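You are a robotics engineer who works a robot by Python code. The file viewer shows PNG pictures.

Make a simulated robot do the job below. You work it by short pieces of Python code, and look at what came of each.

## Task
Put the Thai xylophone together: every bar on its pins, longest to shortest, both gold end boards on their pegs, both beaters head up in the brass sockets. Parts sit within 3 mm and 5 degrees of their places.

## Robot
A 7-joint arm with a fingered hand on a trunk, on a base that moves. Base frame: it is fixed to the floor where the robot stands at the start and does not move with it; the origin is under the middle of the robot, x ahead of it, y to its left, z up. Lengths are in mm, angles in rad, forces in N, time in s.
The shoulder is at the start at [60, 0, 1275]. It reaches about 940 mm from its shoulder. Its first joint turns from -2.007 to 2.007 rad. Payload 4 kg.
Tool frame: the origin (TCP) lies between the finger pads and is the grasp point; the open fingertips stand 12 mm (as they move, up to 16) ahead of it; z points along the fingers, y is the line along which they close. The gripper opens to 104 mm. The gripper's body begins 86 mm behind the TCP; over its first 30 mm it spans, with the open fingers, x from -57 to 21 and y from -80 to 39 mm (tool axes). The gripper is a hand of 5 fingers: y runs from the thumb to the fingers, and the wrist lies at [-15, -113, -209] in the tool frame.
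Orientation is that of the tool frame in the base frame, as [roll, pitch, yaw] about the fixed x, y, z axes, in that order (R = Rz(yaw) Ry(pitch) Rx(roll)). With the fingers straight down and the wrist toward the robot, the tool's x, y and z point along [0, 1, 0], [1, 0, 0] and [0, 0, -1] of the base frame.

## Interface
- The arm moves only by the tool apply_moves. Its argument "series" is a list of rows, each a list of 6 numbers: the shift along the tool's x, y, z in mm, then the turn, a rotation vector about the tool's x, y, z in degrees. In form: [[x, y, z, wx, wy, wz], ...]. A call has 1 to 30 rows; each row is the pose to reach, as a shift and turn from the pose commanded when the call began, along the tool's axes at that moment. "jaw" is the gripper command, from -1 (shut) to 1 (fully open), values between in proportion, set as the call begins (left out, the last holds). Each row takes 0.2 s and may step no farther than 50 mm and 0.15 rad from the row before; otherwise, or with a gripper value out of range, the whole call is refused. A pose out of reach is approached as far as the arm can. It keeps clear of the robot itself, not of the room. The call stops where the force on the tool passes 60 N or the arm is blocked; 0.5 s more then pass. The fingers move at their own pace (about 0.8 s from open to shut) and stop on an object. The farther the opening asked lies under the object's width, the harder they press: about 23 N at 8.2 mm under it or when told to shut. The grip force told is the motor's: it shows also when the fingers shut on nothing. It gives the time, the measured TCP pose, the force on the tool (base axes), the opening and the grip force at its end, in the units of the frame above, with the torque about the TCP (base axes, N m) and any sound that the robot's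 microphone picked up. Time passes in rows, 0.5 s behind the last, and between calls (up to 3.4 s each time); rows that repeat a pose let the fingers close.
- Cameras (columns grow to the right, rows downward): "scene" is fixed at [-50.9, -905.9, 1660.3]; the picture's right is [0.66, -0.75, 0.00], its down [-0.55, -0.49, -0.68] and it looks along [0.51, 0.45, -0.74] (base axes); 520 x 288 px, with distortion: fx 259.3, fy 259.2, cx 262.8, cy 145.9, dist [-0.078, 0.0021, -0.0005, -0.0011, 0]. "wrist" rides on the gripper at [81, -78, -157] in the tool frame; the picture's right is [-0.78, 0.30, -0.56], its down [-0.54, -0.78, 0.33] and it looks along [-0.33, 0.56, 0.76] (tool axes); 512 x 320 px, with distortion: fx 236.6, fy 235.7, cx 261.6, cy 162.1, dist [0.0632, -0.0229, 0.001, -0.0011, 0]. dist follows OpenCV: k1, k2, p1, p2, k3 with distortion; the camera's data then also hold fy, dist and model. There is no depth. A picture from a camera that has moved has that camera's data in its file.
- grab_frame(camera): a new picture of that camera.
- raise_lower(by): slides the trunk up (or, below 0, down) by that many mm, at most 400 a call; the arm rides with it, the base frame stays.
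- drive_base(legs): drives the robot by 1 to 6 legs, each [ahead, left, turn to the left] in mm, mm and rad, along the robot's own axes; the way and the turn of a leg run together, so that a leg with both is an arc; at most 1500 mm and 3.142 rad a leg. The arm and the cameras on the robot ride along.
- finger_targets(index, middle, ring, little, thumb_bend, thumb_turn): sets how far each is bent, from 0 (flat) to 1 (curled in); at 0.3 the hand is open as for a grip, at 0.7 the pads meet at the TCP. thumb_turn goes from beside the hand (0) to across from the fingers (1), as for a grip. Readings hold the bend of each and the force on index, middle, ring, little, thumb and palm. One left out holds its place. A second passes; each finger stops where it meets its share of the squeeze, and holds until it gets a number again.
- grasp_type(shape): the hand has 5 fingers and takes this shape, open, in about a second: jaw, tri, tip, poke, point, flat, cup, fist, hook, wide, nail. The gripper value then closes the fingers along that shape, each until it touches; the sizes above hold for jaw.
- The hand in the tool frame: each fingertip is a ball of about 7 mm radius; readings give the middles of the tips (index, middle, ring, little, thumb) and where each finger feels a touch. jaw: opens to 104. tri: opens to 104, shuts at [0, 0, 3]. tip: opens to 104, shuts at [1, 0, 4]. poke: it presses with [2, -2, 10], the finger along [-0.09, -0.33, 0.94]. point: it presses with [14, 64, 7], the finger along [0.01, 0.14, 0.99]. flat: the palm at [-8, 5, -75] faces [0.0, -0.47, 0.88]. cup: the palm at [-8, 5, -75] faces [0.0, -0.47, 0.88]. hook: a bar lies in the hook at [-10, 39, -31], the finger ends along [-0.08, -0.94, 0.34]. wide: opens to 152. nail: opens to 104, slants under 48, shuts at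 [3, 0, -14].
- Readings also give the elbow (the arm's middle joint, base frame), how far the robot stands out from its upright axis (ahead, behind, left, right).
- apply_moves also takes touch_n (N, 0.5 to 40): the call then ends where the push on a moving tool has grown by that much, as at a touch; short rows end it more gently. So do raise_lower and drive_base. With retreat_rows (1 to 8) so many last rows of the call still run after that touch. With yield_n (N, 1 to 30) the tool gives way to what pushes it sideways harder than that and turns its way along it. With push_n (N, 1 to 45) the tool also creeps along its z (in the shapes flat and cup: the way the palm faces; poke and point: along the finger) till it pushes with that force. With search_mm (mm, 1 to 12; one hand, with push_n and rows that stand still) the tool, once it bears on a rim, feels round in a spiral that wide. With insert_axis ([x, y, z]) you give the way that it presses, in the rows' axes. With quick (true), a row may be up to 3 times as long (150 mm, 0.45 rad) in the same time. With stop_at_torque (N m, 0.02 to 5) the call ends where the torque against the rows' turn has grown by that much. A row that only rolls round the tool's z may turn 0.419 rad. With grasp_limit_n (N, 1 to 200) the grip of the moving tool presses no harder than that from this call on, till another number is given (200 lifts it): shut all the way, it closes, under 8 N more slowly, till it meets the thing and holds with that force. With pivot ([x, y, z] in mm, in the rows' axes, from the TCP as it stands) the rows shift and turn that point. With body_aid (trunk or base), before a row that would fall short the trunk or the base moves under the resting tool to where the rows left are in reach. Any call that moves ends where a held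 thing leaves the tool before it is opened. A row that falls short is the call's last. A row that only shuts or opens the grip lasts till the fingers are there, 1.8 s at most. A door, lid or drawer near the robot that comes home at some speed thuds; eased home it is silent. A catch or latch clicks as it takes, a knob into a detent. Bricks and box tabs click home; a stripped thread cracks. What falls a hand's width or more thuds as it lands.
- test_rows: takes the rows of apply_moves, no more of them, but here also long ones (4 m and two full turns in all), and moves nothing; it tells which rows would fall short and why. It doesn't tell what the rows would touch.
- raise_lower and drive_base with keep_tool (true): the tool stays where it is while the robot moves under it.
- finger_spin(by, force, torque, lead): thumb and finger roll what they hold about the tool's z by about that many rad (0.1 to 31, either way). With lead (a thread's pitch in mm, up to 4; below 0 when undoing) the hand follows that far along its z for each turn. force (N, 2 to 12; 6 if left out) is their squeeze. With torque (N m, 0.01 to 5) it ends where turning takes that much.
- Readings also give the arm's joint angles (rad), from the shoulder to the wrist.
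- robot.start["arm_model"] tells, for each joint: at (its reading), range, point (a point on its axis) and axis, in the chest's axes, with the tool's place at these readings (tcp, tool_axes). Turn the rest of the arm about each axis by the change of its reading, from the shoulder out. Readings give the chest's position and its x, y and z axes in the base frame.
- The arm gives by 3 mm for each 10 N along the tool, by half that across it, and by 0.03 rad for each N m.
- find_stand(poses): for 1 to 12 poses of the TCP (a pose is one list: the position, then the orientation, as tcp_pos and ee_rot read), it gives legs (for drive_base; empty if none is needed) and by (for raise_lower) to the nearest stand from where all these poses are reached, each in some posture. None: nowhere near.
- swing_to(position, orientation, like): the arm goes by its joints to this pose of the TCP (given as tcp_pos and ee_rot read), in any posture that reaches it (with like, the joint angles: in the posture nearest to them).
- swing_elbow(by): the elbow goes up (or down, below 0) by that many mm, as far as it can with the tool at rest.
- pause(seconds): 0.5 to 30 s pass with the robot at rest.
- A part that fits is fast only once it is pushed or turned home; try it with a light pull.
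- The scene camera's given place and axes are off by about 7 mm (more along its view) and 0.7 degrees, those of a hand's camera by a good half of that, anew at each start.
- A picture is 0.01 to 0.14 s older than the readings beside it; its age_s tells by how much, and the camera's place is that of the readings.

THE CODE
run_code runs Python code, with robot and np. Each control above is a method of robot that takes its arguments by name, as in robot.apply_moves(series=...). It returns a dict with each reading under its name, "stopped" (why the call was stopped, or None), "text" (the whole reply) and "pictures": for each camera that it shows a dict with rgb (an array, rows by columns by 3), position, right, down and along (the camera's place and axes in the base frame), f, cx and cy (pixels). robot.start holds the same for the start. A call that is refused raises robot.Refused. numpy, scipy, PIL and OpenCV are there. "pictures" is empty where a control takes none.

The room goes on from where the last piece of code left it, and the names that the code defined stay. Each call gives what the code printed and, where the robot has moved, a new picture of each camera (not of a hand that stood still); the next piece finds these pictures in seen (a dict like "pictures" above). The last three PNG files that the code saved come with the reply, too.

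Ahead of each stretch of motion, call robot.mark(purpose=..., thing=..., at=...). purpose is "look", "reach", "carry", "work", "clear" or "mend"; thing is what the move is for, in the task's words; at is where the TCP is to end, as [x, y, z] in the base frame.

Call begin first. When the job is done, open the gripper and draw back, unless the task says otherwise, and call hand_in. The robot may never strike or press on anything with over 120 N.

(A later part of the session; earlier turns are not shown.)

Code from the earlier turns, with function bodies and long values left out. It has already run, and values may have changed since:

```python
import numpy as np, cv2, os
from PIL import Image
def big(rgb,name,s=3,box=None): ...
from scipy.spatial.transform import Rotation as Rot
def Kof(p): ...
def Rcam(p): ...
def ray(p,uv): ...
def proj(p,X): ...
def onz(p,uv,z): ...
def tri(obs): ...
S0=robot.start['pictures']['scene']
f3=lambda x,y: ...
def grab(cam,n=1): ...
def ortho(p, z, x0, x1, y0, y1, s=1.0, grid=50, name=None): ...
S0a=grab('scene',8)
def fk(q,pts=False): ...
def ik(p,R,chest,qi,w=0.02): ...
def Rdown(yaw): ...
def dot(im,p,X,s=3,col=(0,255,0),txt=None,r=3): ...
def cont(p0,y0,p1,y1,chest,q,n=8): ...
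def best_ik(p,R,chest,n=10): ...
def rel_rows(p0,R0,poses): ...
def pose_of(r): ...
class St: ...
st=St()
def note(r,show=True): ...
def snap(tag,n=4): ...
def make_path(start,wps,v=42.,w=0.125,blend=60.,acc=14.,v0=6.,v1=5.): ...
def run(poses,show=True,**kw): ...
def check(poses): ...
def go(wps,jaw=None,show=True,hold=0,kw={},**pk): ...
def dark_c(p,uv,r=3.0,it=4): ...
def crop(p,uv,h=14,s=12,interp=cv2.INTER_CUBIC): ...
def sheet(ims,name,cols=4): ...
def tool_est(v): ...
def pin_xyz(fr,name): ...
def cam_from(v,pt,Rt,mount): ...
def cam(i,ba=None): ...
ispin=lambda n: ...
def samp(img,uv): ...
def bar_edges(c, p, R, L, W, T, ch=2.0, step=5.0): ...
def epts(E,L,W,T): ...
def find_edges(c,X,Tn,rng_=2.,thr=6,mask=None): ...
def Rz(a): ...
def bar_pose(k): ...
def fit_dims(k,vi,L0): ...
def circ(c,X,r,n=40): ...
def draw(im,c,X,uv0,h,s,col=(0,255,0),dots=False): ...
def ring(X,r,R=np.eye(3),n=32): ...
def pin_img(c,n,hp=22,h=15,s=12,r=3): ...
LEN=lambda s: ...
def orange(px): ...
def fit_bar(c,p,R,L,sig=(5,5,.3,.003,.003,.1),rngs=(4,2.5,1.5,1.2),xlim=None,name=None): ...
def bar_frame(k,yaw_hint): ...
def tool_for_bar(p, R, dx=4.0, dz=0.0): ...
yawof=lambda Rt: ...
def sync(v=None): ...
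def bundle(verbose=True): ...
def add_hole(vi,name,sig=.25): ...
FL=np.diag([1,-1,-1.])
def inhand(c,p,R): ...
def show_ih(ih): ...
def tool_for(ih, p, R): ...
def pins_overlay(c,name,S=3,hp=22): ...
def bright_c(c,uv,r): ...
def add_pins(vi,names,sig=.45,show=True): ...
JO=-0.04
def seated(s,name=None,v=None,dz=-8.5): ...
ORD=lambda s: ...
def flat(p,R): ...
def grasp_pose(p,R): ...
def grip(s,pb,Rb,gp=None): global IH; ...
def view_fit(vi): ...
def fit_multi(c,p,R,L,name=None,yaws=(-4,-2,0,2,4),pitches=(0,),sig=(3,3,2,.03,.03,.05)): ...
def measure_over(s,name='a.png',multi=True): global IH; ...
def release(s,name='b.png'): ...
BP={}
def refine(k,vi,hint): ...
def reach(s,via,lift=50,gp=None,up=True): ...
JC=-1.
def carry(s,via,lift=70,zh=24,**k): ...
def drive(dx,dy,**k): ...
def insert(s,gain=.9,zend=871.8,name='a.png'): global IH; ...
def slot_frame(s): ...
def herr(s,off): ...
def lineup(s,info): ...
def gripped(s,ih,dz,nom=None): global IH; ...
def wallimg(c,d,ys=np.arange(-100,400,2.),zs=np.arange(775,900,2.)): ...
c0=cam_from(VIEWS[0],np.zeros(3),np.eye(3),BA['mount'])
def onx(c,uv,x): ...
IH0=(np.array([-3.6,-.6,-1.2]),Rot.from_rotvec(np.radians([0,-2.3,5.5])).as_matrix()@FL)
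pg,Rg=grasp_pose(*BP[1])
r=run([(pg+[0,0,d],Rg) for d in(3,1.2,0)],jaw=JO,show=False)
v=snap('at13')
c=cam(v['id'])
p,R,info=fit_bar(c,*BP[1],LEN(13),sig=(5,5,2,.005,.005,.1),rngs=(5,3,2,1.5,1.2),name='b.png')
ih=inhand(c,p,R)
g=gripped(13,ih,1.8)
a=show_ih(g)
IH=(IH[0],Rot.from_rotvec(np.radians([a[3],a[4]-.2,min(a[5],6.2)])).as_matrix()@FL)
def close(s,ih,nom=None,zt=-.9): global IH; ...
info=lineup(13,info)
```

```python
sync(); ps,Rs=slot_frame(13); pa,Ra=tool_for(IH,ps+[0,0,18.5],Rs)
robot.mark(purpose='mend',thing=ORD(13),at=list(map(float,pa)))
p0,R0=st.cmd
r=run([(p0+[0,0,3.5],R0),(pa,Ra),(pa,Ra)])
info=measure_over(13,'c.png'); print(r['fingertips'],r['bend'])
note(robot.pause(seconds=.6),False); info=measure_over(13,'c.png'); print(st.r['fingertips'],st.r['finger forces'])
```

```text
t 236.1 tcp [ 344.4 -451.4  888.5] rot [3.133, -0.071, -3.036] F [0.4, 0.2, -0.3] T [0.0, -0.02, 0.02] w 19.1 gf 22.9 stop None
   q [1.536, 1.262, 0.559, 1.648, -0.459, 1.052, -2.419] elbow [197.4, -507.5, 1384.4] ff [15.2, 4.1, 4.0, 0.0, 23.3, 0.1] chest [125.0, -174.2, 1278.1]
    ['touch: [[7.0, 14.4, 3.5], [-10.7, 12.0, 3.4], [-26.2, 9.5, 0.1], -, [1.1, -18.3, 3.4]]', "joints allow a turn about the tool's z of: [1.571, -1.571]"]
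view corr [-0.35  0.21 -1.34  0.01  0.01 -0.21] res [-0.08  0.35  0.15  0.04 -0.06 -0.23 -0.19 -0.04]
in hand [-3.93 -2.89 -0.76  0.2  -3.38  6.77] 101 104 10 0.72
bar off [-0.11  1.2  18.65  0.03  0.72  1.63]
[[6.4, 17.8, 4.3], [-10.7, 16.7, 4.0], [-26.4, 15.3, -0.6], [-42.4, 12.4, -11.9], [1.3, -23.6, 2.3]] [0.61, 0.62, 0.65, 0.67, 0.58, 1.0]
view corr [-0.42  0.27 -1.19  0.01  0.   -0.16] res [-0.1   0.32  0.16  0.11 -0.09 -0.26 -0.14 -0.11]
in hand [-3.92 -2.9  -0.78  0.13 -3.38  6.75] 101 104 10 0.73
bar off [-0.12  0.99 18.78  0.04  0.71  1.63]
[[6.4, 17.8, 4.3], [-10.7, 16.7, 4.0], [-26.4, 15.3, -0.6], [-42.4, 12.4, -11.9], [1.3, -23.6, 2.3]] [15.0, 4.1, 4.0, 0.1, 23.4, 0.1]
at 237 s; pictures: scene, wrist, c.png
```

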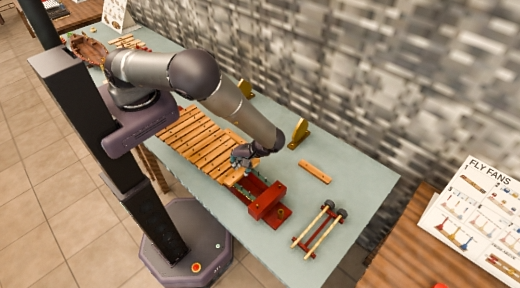

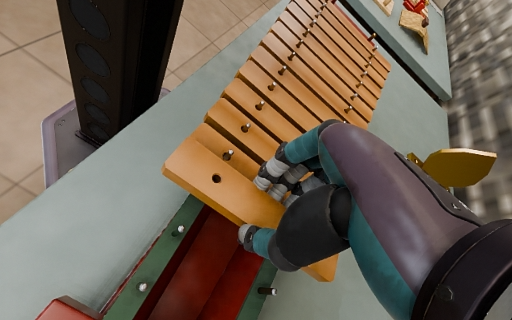

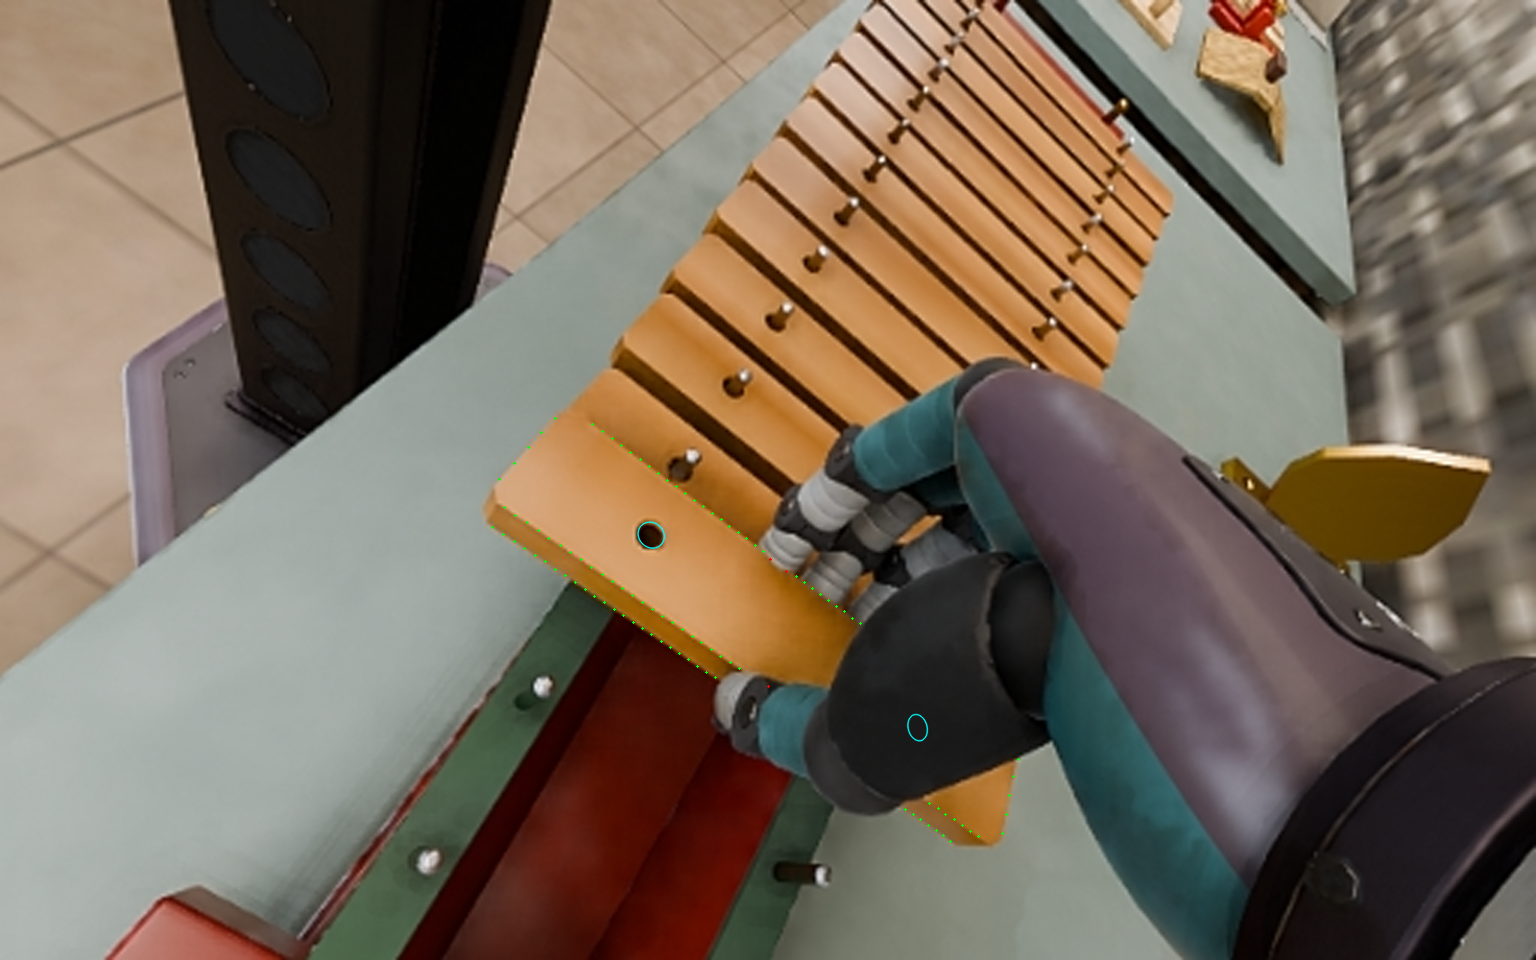

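```python
sync(); pa,Ra=tool_for(IH,ps+[0,0,17.5],Rs); p0,R0=st.cmd
pa[:2]=p0[:2]+.85*(pa[:2]-p0[:2]); Ra=Rot.from_rotvec(.85*Rot.from_matrix(Ra@R0.T).as_rotvec()).as_matrix()@R0
robot.mark(purpose='carry',thing=ORD(13),at=[float(pa[0]),float(pa[1]),873.])
r=run([(pa,Ra)]*2,show=False); info=measure_over(13,'c.png',multi=False); print(herr(13,info['off']))
if herr(13,info['off'])<1.1:
    assert insert(13,gain=.7,zend=872.8)
    assert release(13)
```

```text
view corr [-0.14  0.11 -0.61 -0.07 -0.04  0.23] res [-0.27  0.35  0.17 -0.03 -0.05  0.08 -0.01 -0.39]
in hand [-3.9  -2.92 -0.82  0.22 -3.39  6.74] 100 105 10 0.72
bar off [ 0.07 -0.69 17.79  0.01  0.08  0.36]
0.9800971049901682
insert [344.0, -453.6, 872.7] F [0.3, 1.0, -0.1] T [0.03, -0.01, -0.03] [15.5, 4.1, 3.9, 0.1, 23.2, 0.0] None
view corr [-0.31  0.43 -0.06  0.11  0.05 -0.15] res [-0.07 -0.11  0.17 -0.11 -0.09  0.27  0.07 -0.27 -0.13  0.1 ]
in hand [-3.95 -2.93 -0.89  0.21 -3.13  6.82] 101 104
bar off [ 0.   -0.35  5.04  0.1   0.45  0.07]
release [0.6, -0.1, -0.8] [0.1, 0.1, 0.1, 0.1, 0.0, 0.0] []
slot 13 off [ 0.8   0.41 -9.82] [-0.08 -0.2  -0.63] 110 113
at 240 s; pictures: scene, wrist, c.png, a.png, b.png
```

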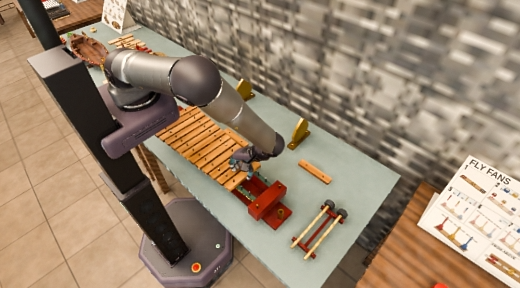

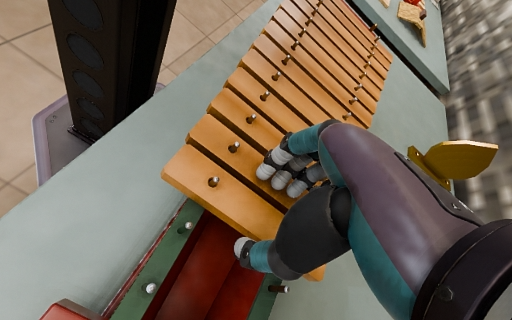

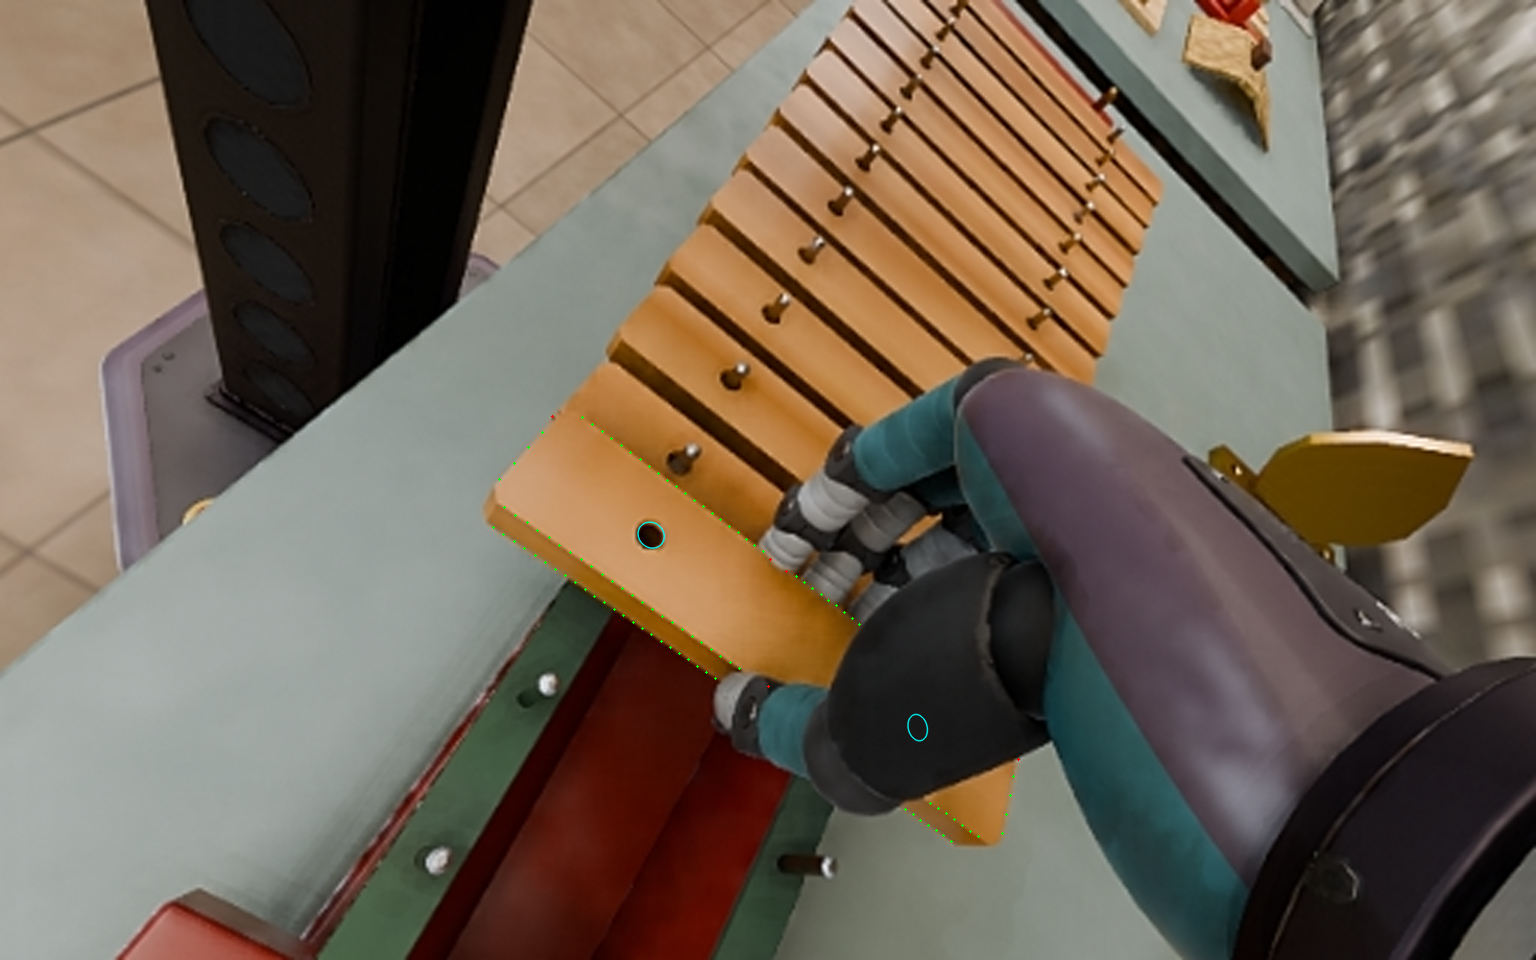

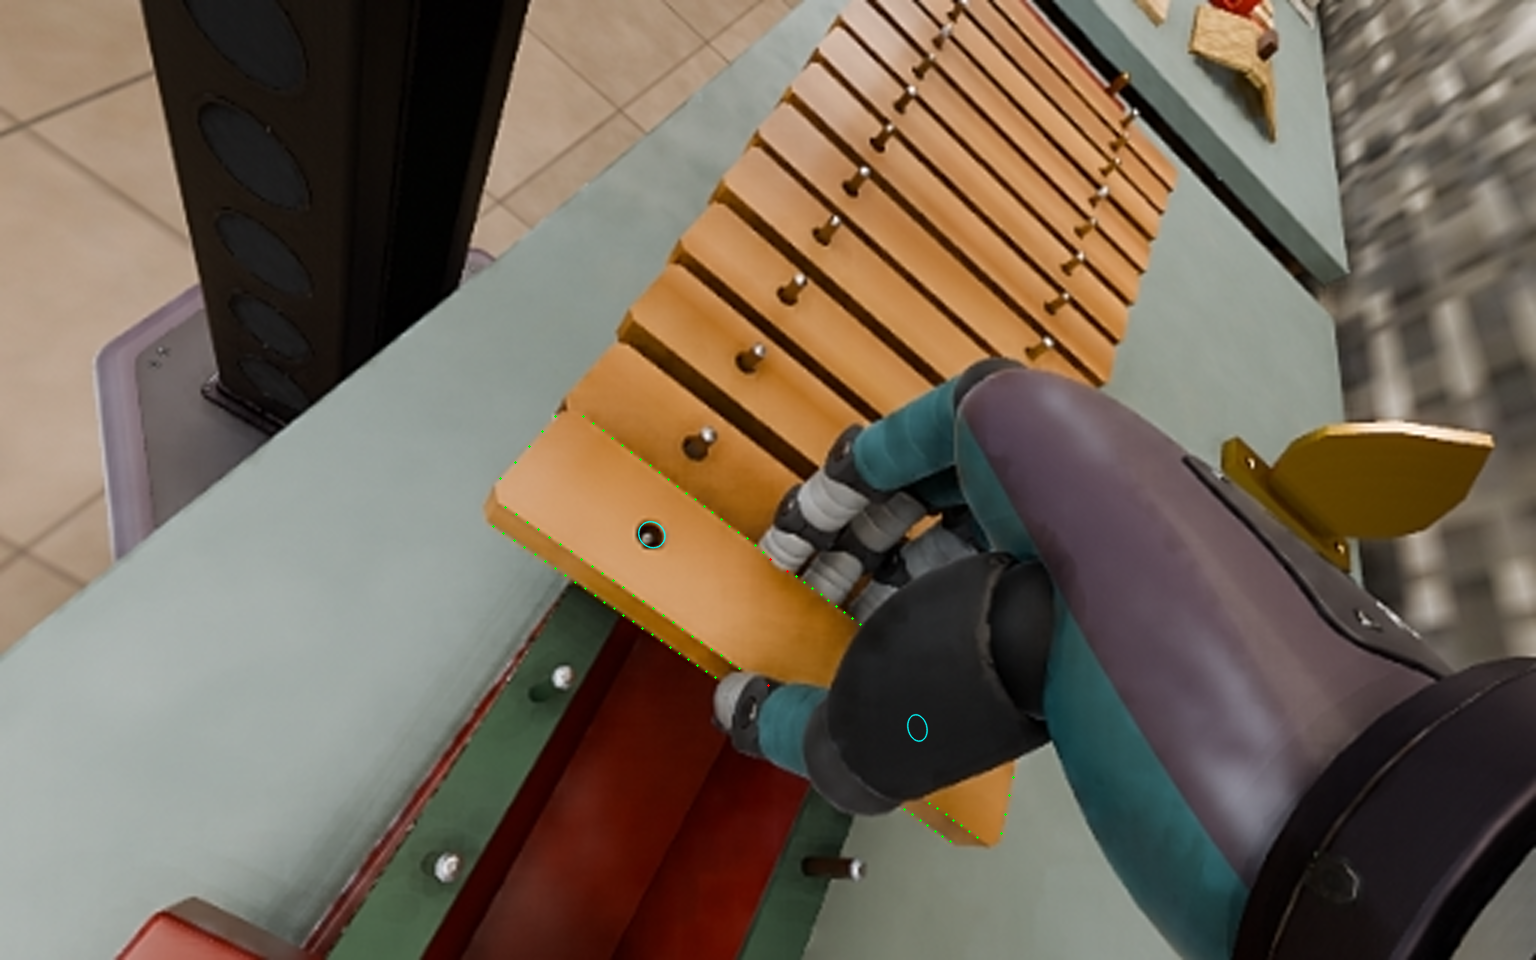

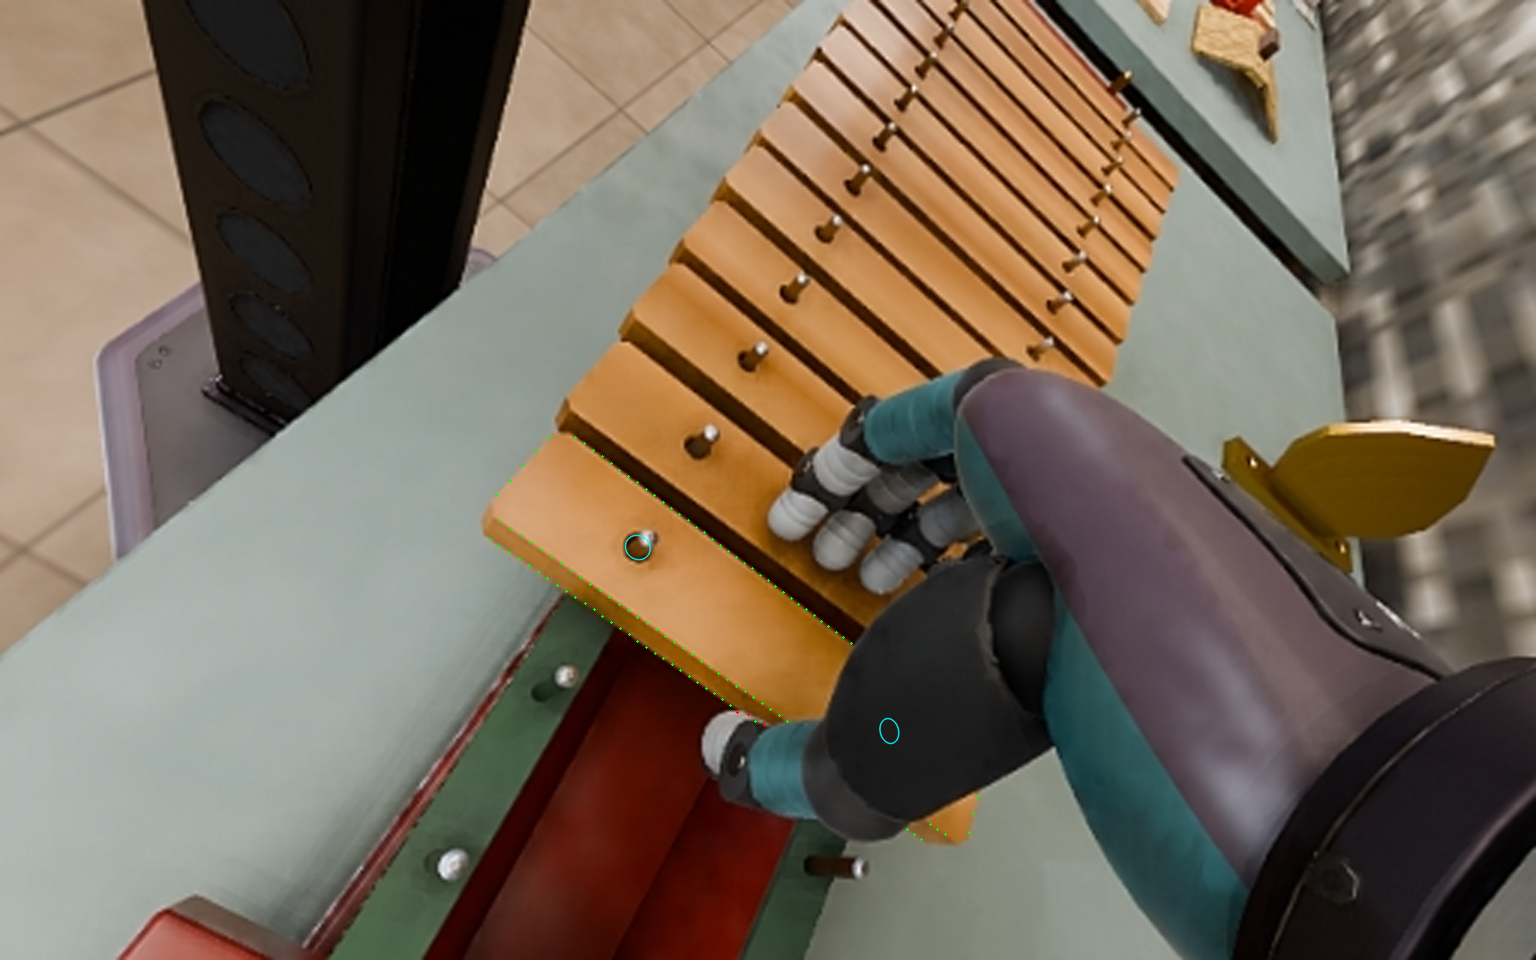

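```python
def measure_over(s,name='a.png',multi=True):
    global IH
    v=snap(f'over{s}'); vi=v['id']
    add_pins(vi,[f'n{k}' for k in range(s-5,16) if k!=s]+[f'f{k}' for k in (s-6,s-5,s+1) if k<16],show=False); view_fit(vi)
    c=cam(vi); pt,Rt=c['tool']
    p,R,info=fit_multi(c,pt+Rt@IH[0],Rt@IH[1],LEN(s),name,yaws=(-3,-1.5,0,1.5,3) if multi else (0,)); IH=inhand(c,p,R); print('in hand',show_ih(IH),info['inl'],info['n'],info['ends'],info['hole'])
    ps,Rs=slot_frame(s); off=np.r_[p-ps,np.degrees(Rot.from_matrix(R@Rs.T).as_rotvec())]; print('bar off',off)
    info['off']=off; info['ok']=info['inl']>.8*info['n'] and info['hole']<2
    return info
def lineup(s,info):
    assert info['ok']
    if herr(s,info['off'])>.9 or abs(info['off'][4])>1.5:
        sync(); ps,Rs=slot_frame(s); pa,Ra=tool_for(IH,ps+[0,0,18],Rs); p0,R0=st.cmd
        pa[:2]=p0[:2]+.8*(pa[:2]-p0[:2]); Ra=Rot.from_rotvec(.9*Rot.from_matrix(Ra@R0.T).as_rotvec()).as_matrix()@R0
        r=run([(pa+[0,0,1.2],Ra),(pa,Ra)],show=False); info=measure_over(s,'c.png',multi=False); assert info['ok']
    print('hole error',round(herr(s,info['off']),2))
    return info
ih,info=reach(14,[([520,-590,910],Rdown(25),60)])
assert info['inl']>.8*info['n'] and abs(ih[0][1])<5 and abs(ih[0][2])<3.5
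g=close(14,ih); assert g[0][2]<0.3
carry(14,[],lift=135,zh=24)
info=measure_over(14,'c.png')
info=lineup(14,info)
```

```text
down [609.7, -624.1, 774.5] aim [ 609.02 -621.52  772.95] [0.0, 0.2, -0.4] [0.0, 0.0, 0.1, 0.0, 0.0, 0.0] [1.246, 1.712, 0.574, 0.812, 0.154, 0.518, -1.532] [298.6, -502.0, 1227.8]
bar in tool [-2.54 -1.05  0.36 -0.1  -2.56  5.51] 105 106 7
dz 1.26 [ 0. -0.  0.]
waited 0
grip 22.5 23.1 [12.3, 5.7, 3.3, 0.0, 22.1, 0.0] [0.0, 0.8, 2.5] ['touch: [[6.9, 16.4, 4.6], [-9.6, 14.4, 3.7], [-27.2, 12.2, -0.1], -, [0.5, -17.2, 3.2]]']
gripped [-2.6  -1.   -0.69  0.51 -2.79  7.38] 91 96
t 252.5 tcp [ 342.9 -494.2  891.7] rot [3.134, -0.052, -3.081] F [0.1, -0.2, -0.7] T [-0.03, -0.01, -0.01] w 22.0 gf 23.1 stop None
   q [1.567, 1.283, 0.564, 1.522, -0.426, 1.14, -2.478] elbow [189.8, -508.0, 1376.7] ff [12.6, 5.4, 3.2, 0.0, 21.1, 0.0] chest [124.9, -174.3, 1277.8]
    ['touch: [[6.9, 15.9, 3.8], [-9.2, 13.8, 4.0], [-25.5, 12.1, 2.1], -, [0.4, -17.6, 3.4]]', "joints allow a turn about the tool's z of: [1.571, -1.396]"]
view corr [ 0.26  0.21 -0.83 -0.44  0.09 -0.2 ] res [-0.13  0.06  0.17  0.06 -0.24  0.07  0.03 -0.49  0.14  0.15  0.04  0.02  0.04  0.4  -0.18  0.12  0.01 -0.19]
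in hand [-4.19 -1.16  2.92  2.18 -0.12  7.48] 83 92 6 0.94
bar off [ 0.53 -0.02 19.31 -1.93  2.92 -1.57]
view corr [-0.24  0.43  0.11  0.42 -0.11  0.3 ] res [ 0.12 -0.15 -0.02 -0.07 -0.05  0.04 -0.02  0.05 -0.6   0.18  0.18  0.09  0.3  -0.16 -0.01 -0.28]
in hand [-4.09 -1.22  2.79  2.19  0.02  7.48] 81 88 7 0.86
bar off [ 0.81  1.19 17.7  -0.22  0.45 -0.55]
hole error 1.72
at 253 s; pictures: scene, wrist, a.png, c.png
```

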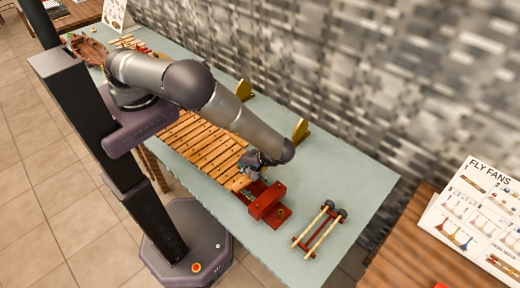

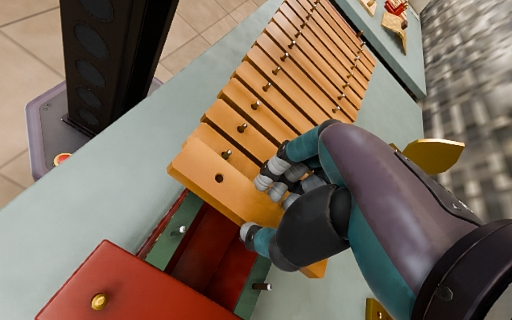

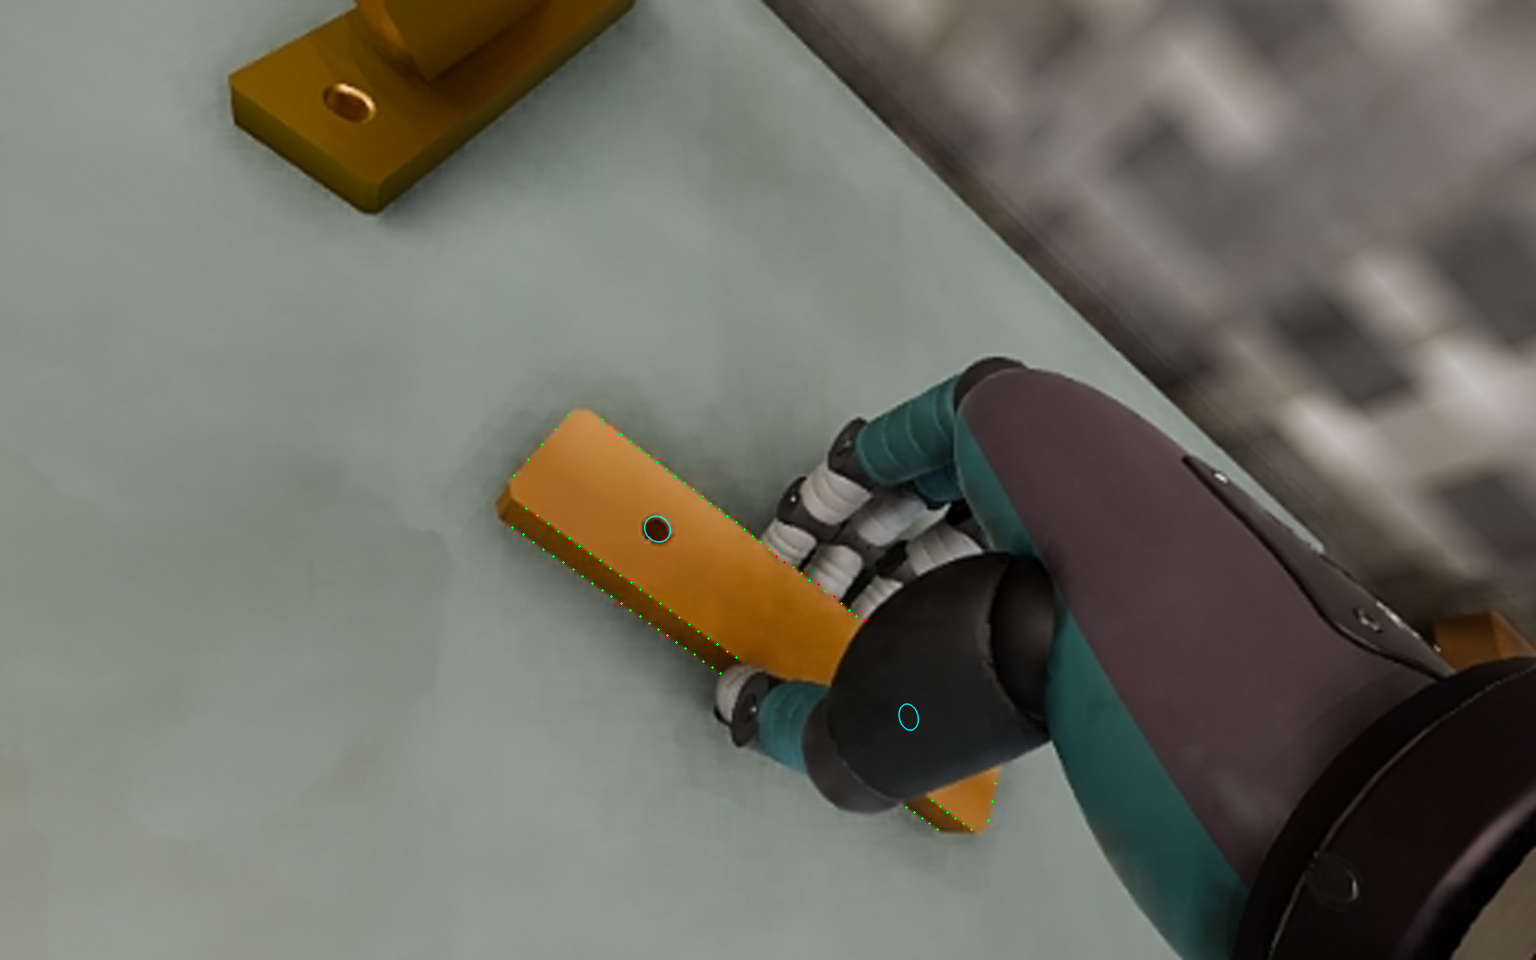

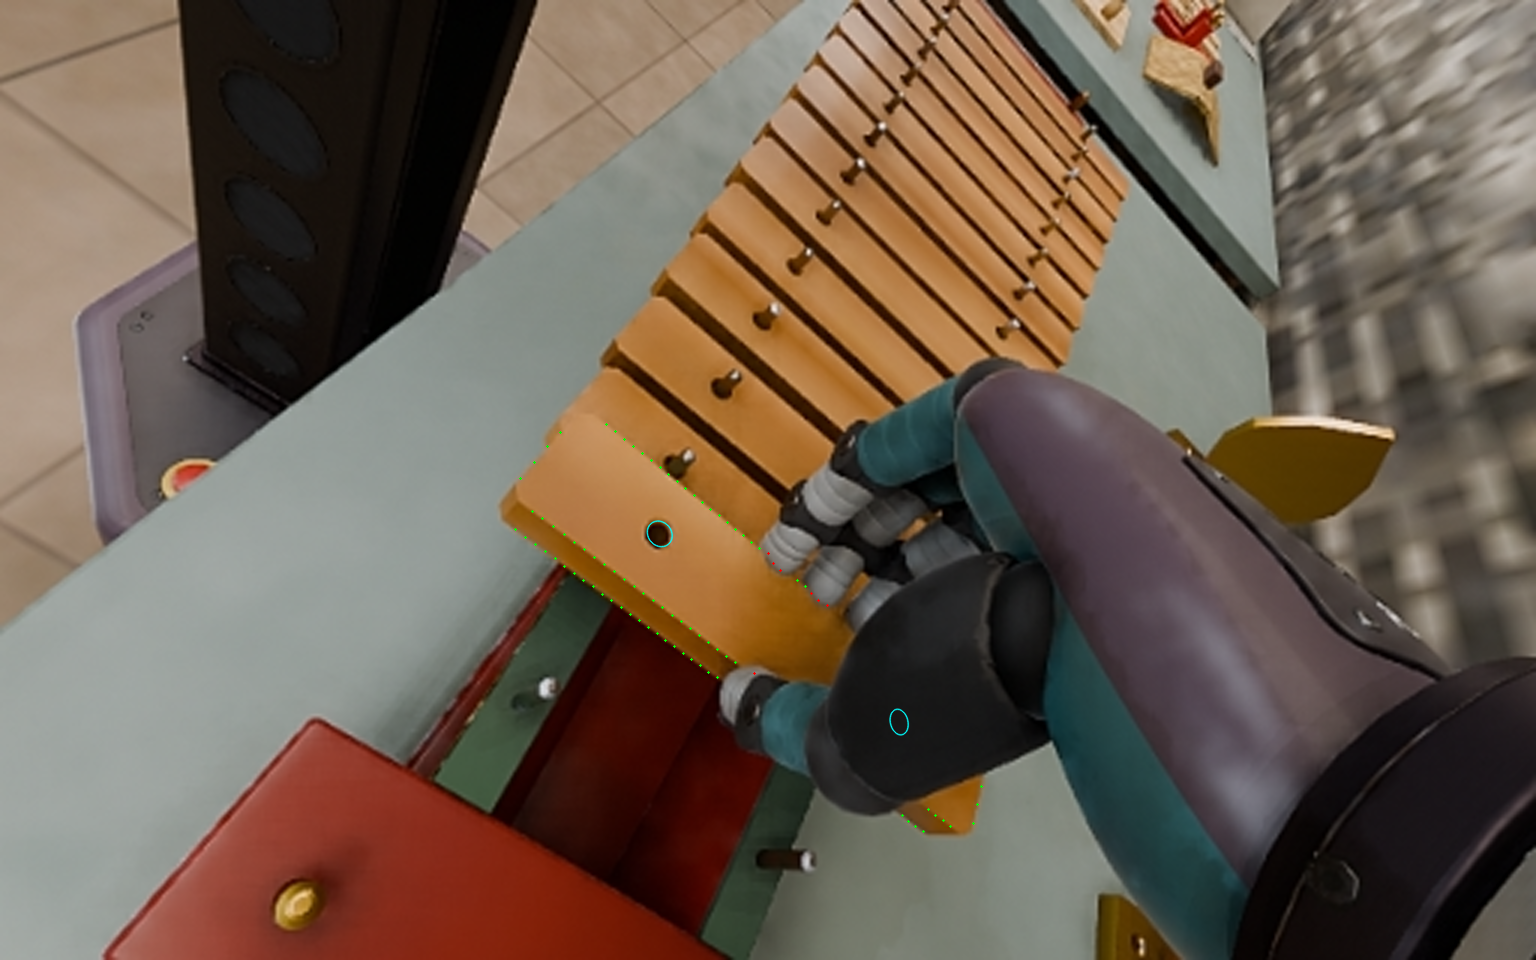

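```python
def nudge(s,z=17.,g=.7):
    sync(); ps,Rs=slot_frame(s); pa,Ra=tool_for(IH,ps+[0,0,z],Rs); p0,R0=st.cmd
    pa[:2]=p0[:2]+g*(pa[:2]-p0[:2]); Ra=Rot.from_rotvec(.85*Rot.from_matrix(Ra@R0.T).as_rotvec()).as_matrix()@R0
    r=run([(pa,Ra)],show=False); info=measure_over(s,'c.png',multi=False); print(herr(s,info['off'])); return info
info=nudge(14)
if herr(14,info['off'])<1.1:
    assert insert(14,gain=.65,zend=873.)
    assert release(14)
```

```text
view corr [ 0.46  0.04 -0.18  0.08 -0.   -0.33] res [ 0.11 -0.05  0.16 -0.08  0.07 -0.02  0.05  0.12 -0.36  0.22  0.02 -0.01  0.06  0.33  0.02 -0.22]
in hand [-4.19 -1.11  3.03  2.11  0.02  7.52] 81 90 7 0.83
bar off [ 0.03  1.02 16.7   0.32  0.08 -0.02]
1.109153626976187
at 254 s; pictures: scene, wrist, c.png
```

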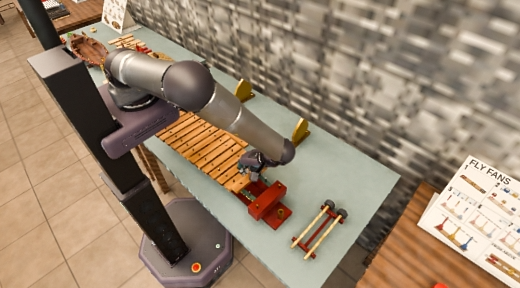

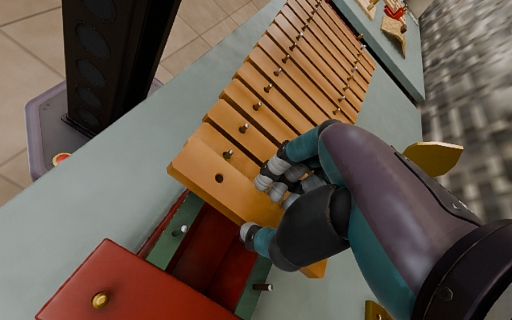

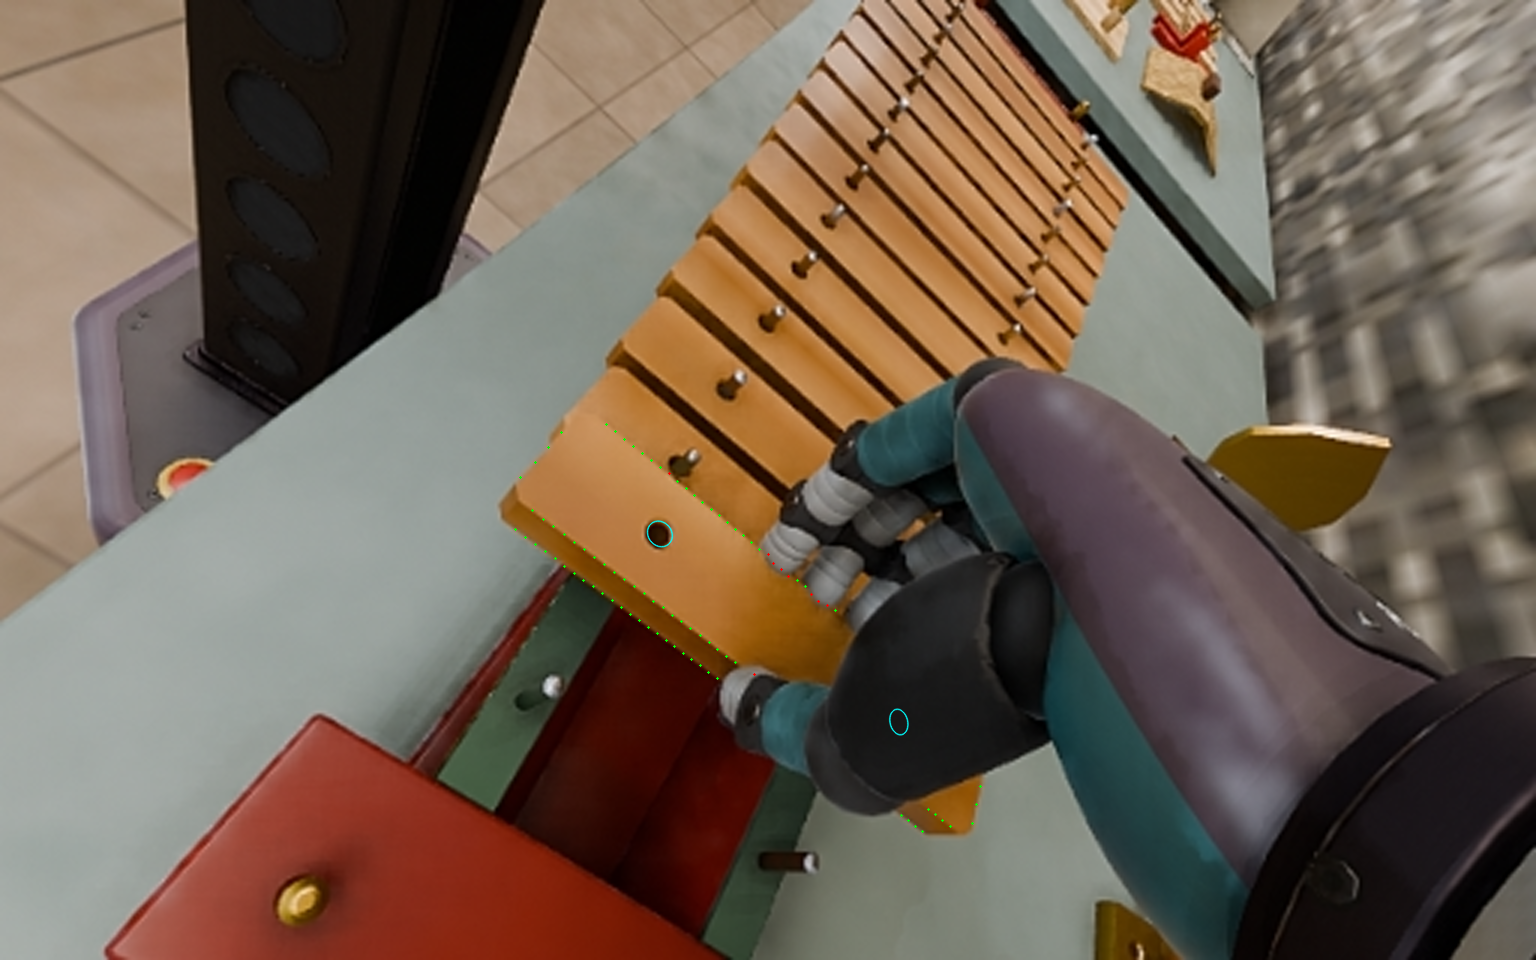

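```python
assert insert(14,gain=.55,zend=873.)
assert release(14)
```

```text
insert [342.1, -494.1, 873.5] F [1.1, 0.6, 0.0] T [0.02, -0.01, -0.01] [13.0, 5.6, 3.1, 0.0, 20.6, 0.0] None
view corr [-0.38  0.13 -0.5  -0.05  0.01 -0.04] res [-0.09  0.14 -0.   -0.01  0.03 -0.07 -0.1  -0.06]
in hand [-4.31 -0.79  3.79  2.45  0.11  7.78] 86 94
bar off [-0.13  0.49  0.95  0.03  0.15 -0.29]
release [0.5, 0.1, -0.2] [0.0, 0.0, 0.1, 0.1, 0.0, 0.0] []
slot 14 off [ 0.78 -0.13 -9.65] [ 0.09 -0.    0.24] 96 100
at 257 s; pictures: scene, wrist, a.png, b.png
```

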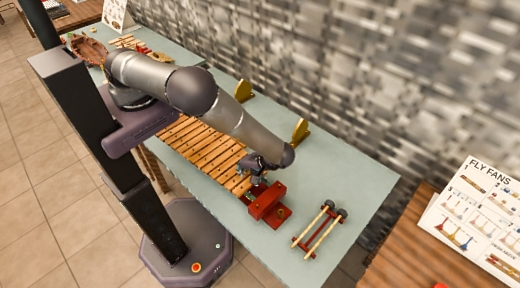

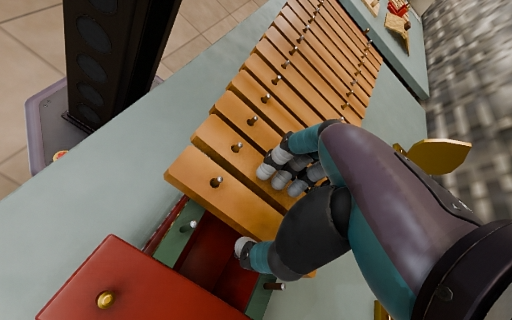

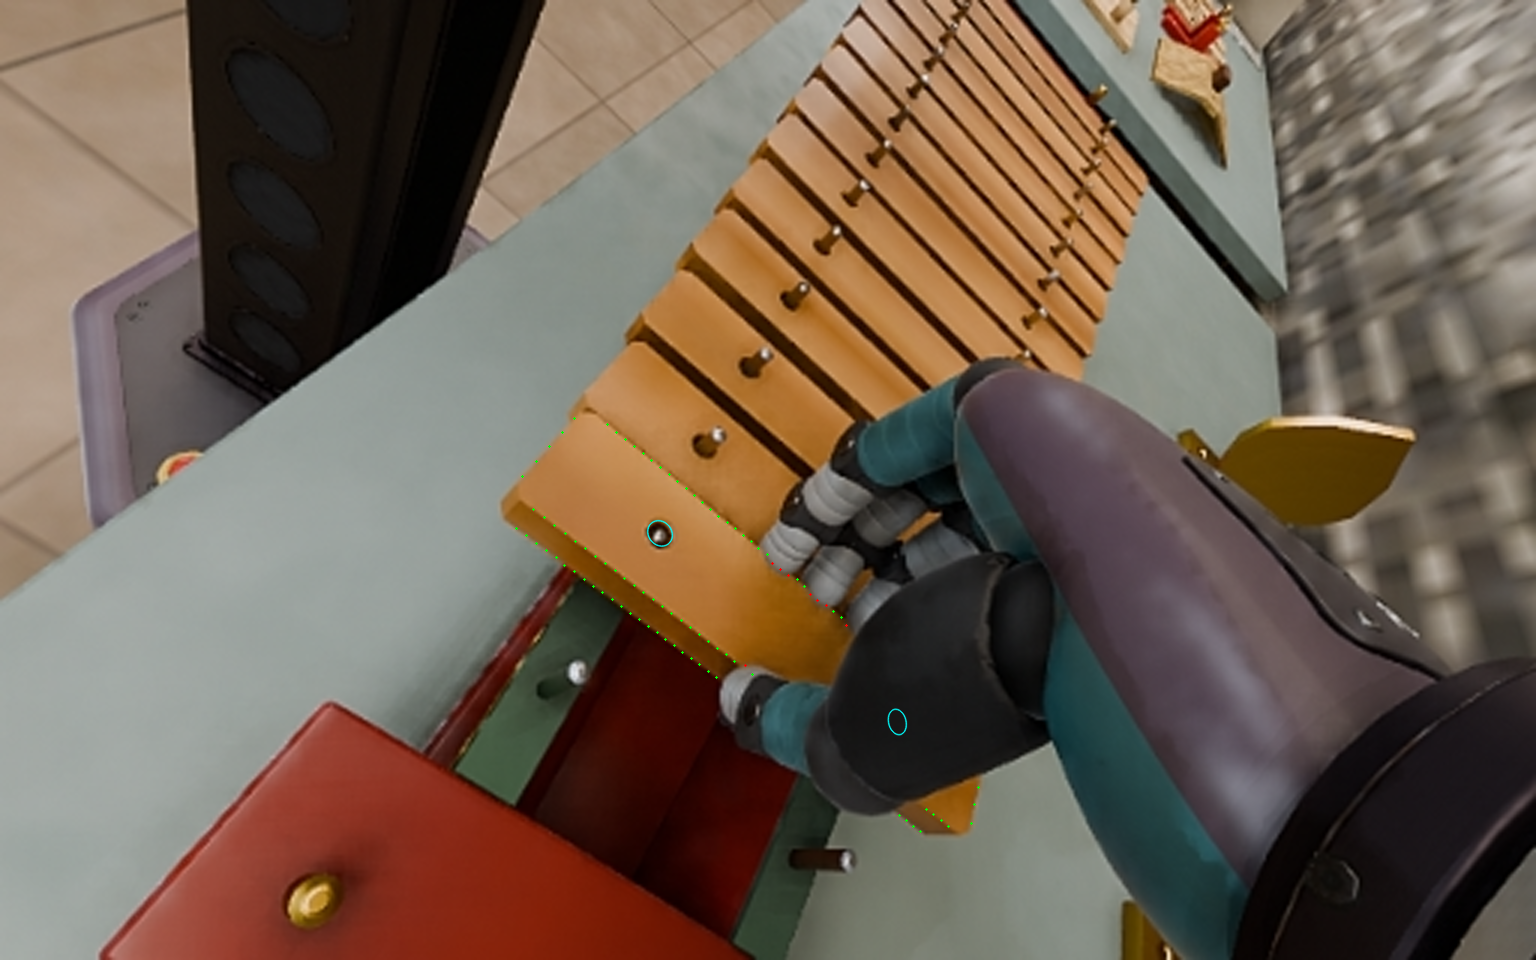

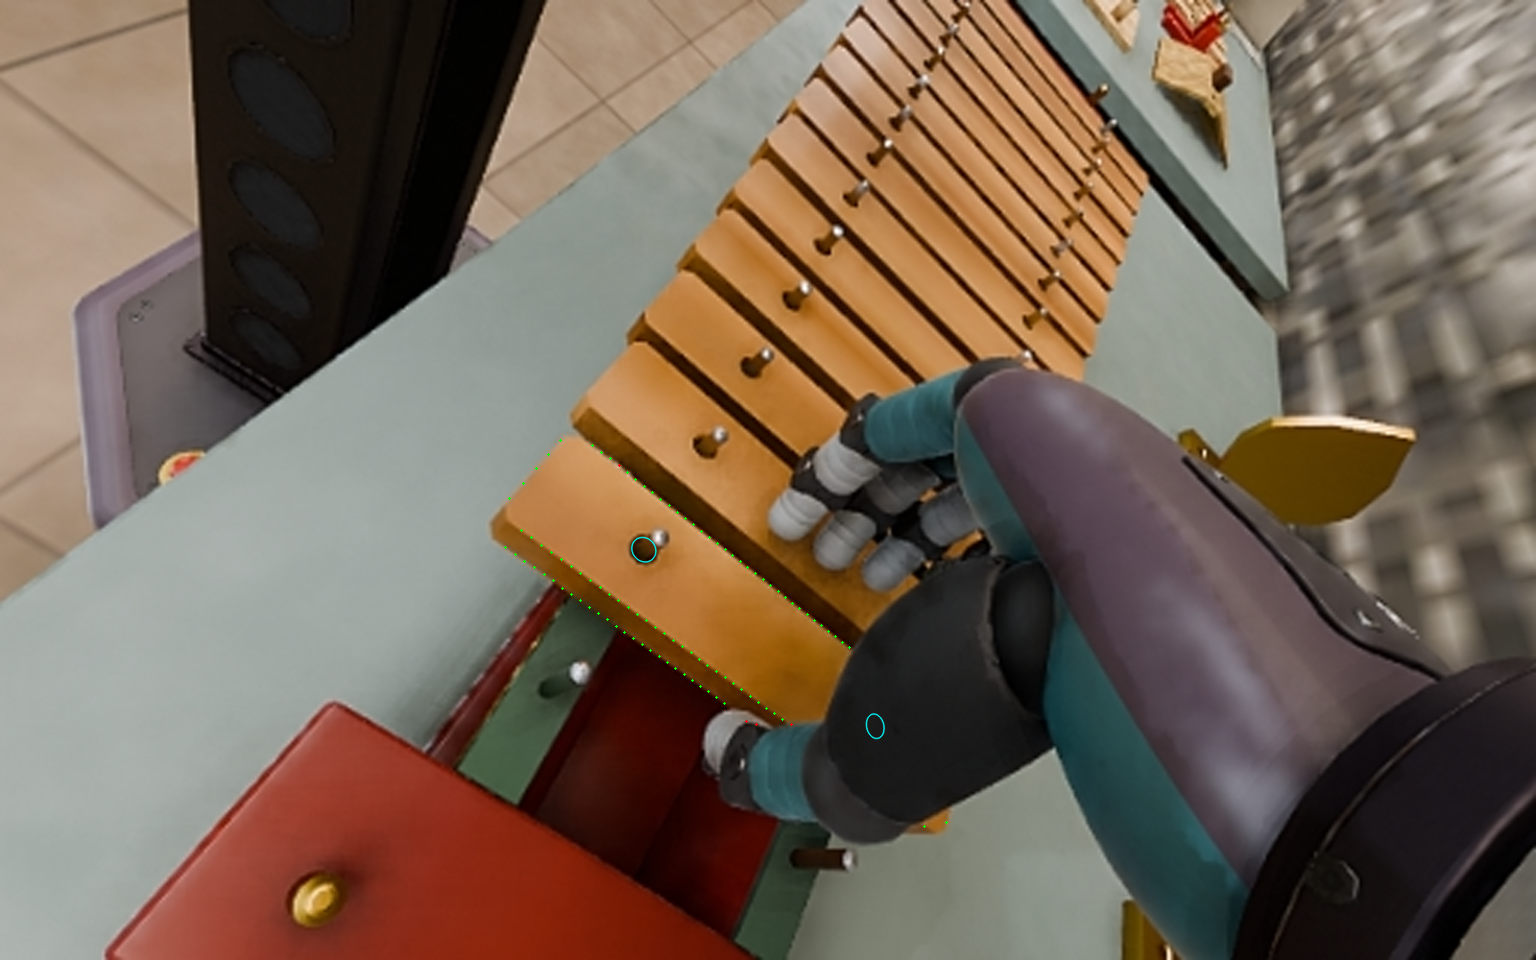

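```python
# tube fit of the thumb from its two silhouette edges in the wrist picture (opening 50), axis taken in the plane x=0
for a,b in[((750,740),(750,808)),((810,724),(810,818)),((835,690),(875,838)),((900,595),(960,798)),((1000,558),(1045,748))]:
    d=ray(c0,np.array([f3(*a),f3(*b)])); m=d.sum(0); m/=np.linalg.norm(m); ang=np.arccos(d[0]@m)
    for x in(0,6):
        t=(x-c0['position'][0])/m[0]; print(x,c0['position']+m*t,'r',round(t*np.sin(ang),1),end=' | ')
    print()
im=crop(S0a,(195,160),42,14); ptS,RtS=pose_of(robot.start)
for z in(-73,-87,-116):
    for y in(-80,-60,-40): 
        q=((proj(S0,ptS+RtS@[0,y,z])[0]-[195,160]+42)*14); cv2.circle(im,(int(q[0]),int(q[1])),3,(0,255,0),-1); cv2.putText(im,f'{y},{z}',(int(q[0])+3,int(q[1])),0,.4,(255,255,0),1)
for tp in robot.start['fingertips']:
    q=((proj(S0,ptS+RtS@tp)[0]-[195,160]+42)*14); cv2.circle(im,(int(q[0]),int(q[1])),4,(255,0,0),-1)
Image.fromarray(im).save('a.png')
sync(); pg,Rg=grasp_pose(*BP[10]); pg2,Rg2=grasp_pose(BP[10][0],BP[10][1]@Rz(np.pi))
for P,Rr in((pg,Rg),(pg2,Rg2)):
    W=[(st.cmd[0]+[0,0,50],st.cmd[1]),(P+[0,0,140],Rr),(P,Rr),(P+[0,0,140],Rr),(st.cmd[0]+[0,-40,50],st.cmd[1]),(st.cmd[0]+[0,-40,0],st.cmd[1])]
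    print(robot.test_rows(series=rel_rows(*st.cmd,W))['text'].split('\nfingertips')[0])
```

```text
0 [  0.   -41.57 -10.05] r 7.0 | 6 [  6.   -44.28 -21.02] r 6.5 | 
0 [  0.   -41.54 -33.46] r 8.6 | 6 [  6.   -44.25 -42.72] r 8.0 | 
0 [  0.   -40.3  -47.18] r 13.1 | 6 [  6.   -43.11 -55.44] r 12.1 | 
0 [ -0.   -28.47 -63.9 ] r 17.7 | 6 [  6.   -32.14 -70.93] r 16.4 | 
0 [  0.   -23.56 -83.86] r 14.9 | 6 [  6.   -27.59 -89.43] r 13.8 | 
every row is in reach
every row is in reach
at 257 s; pictures: scene, wrist, a.png
```

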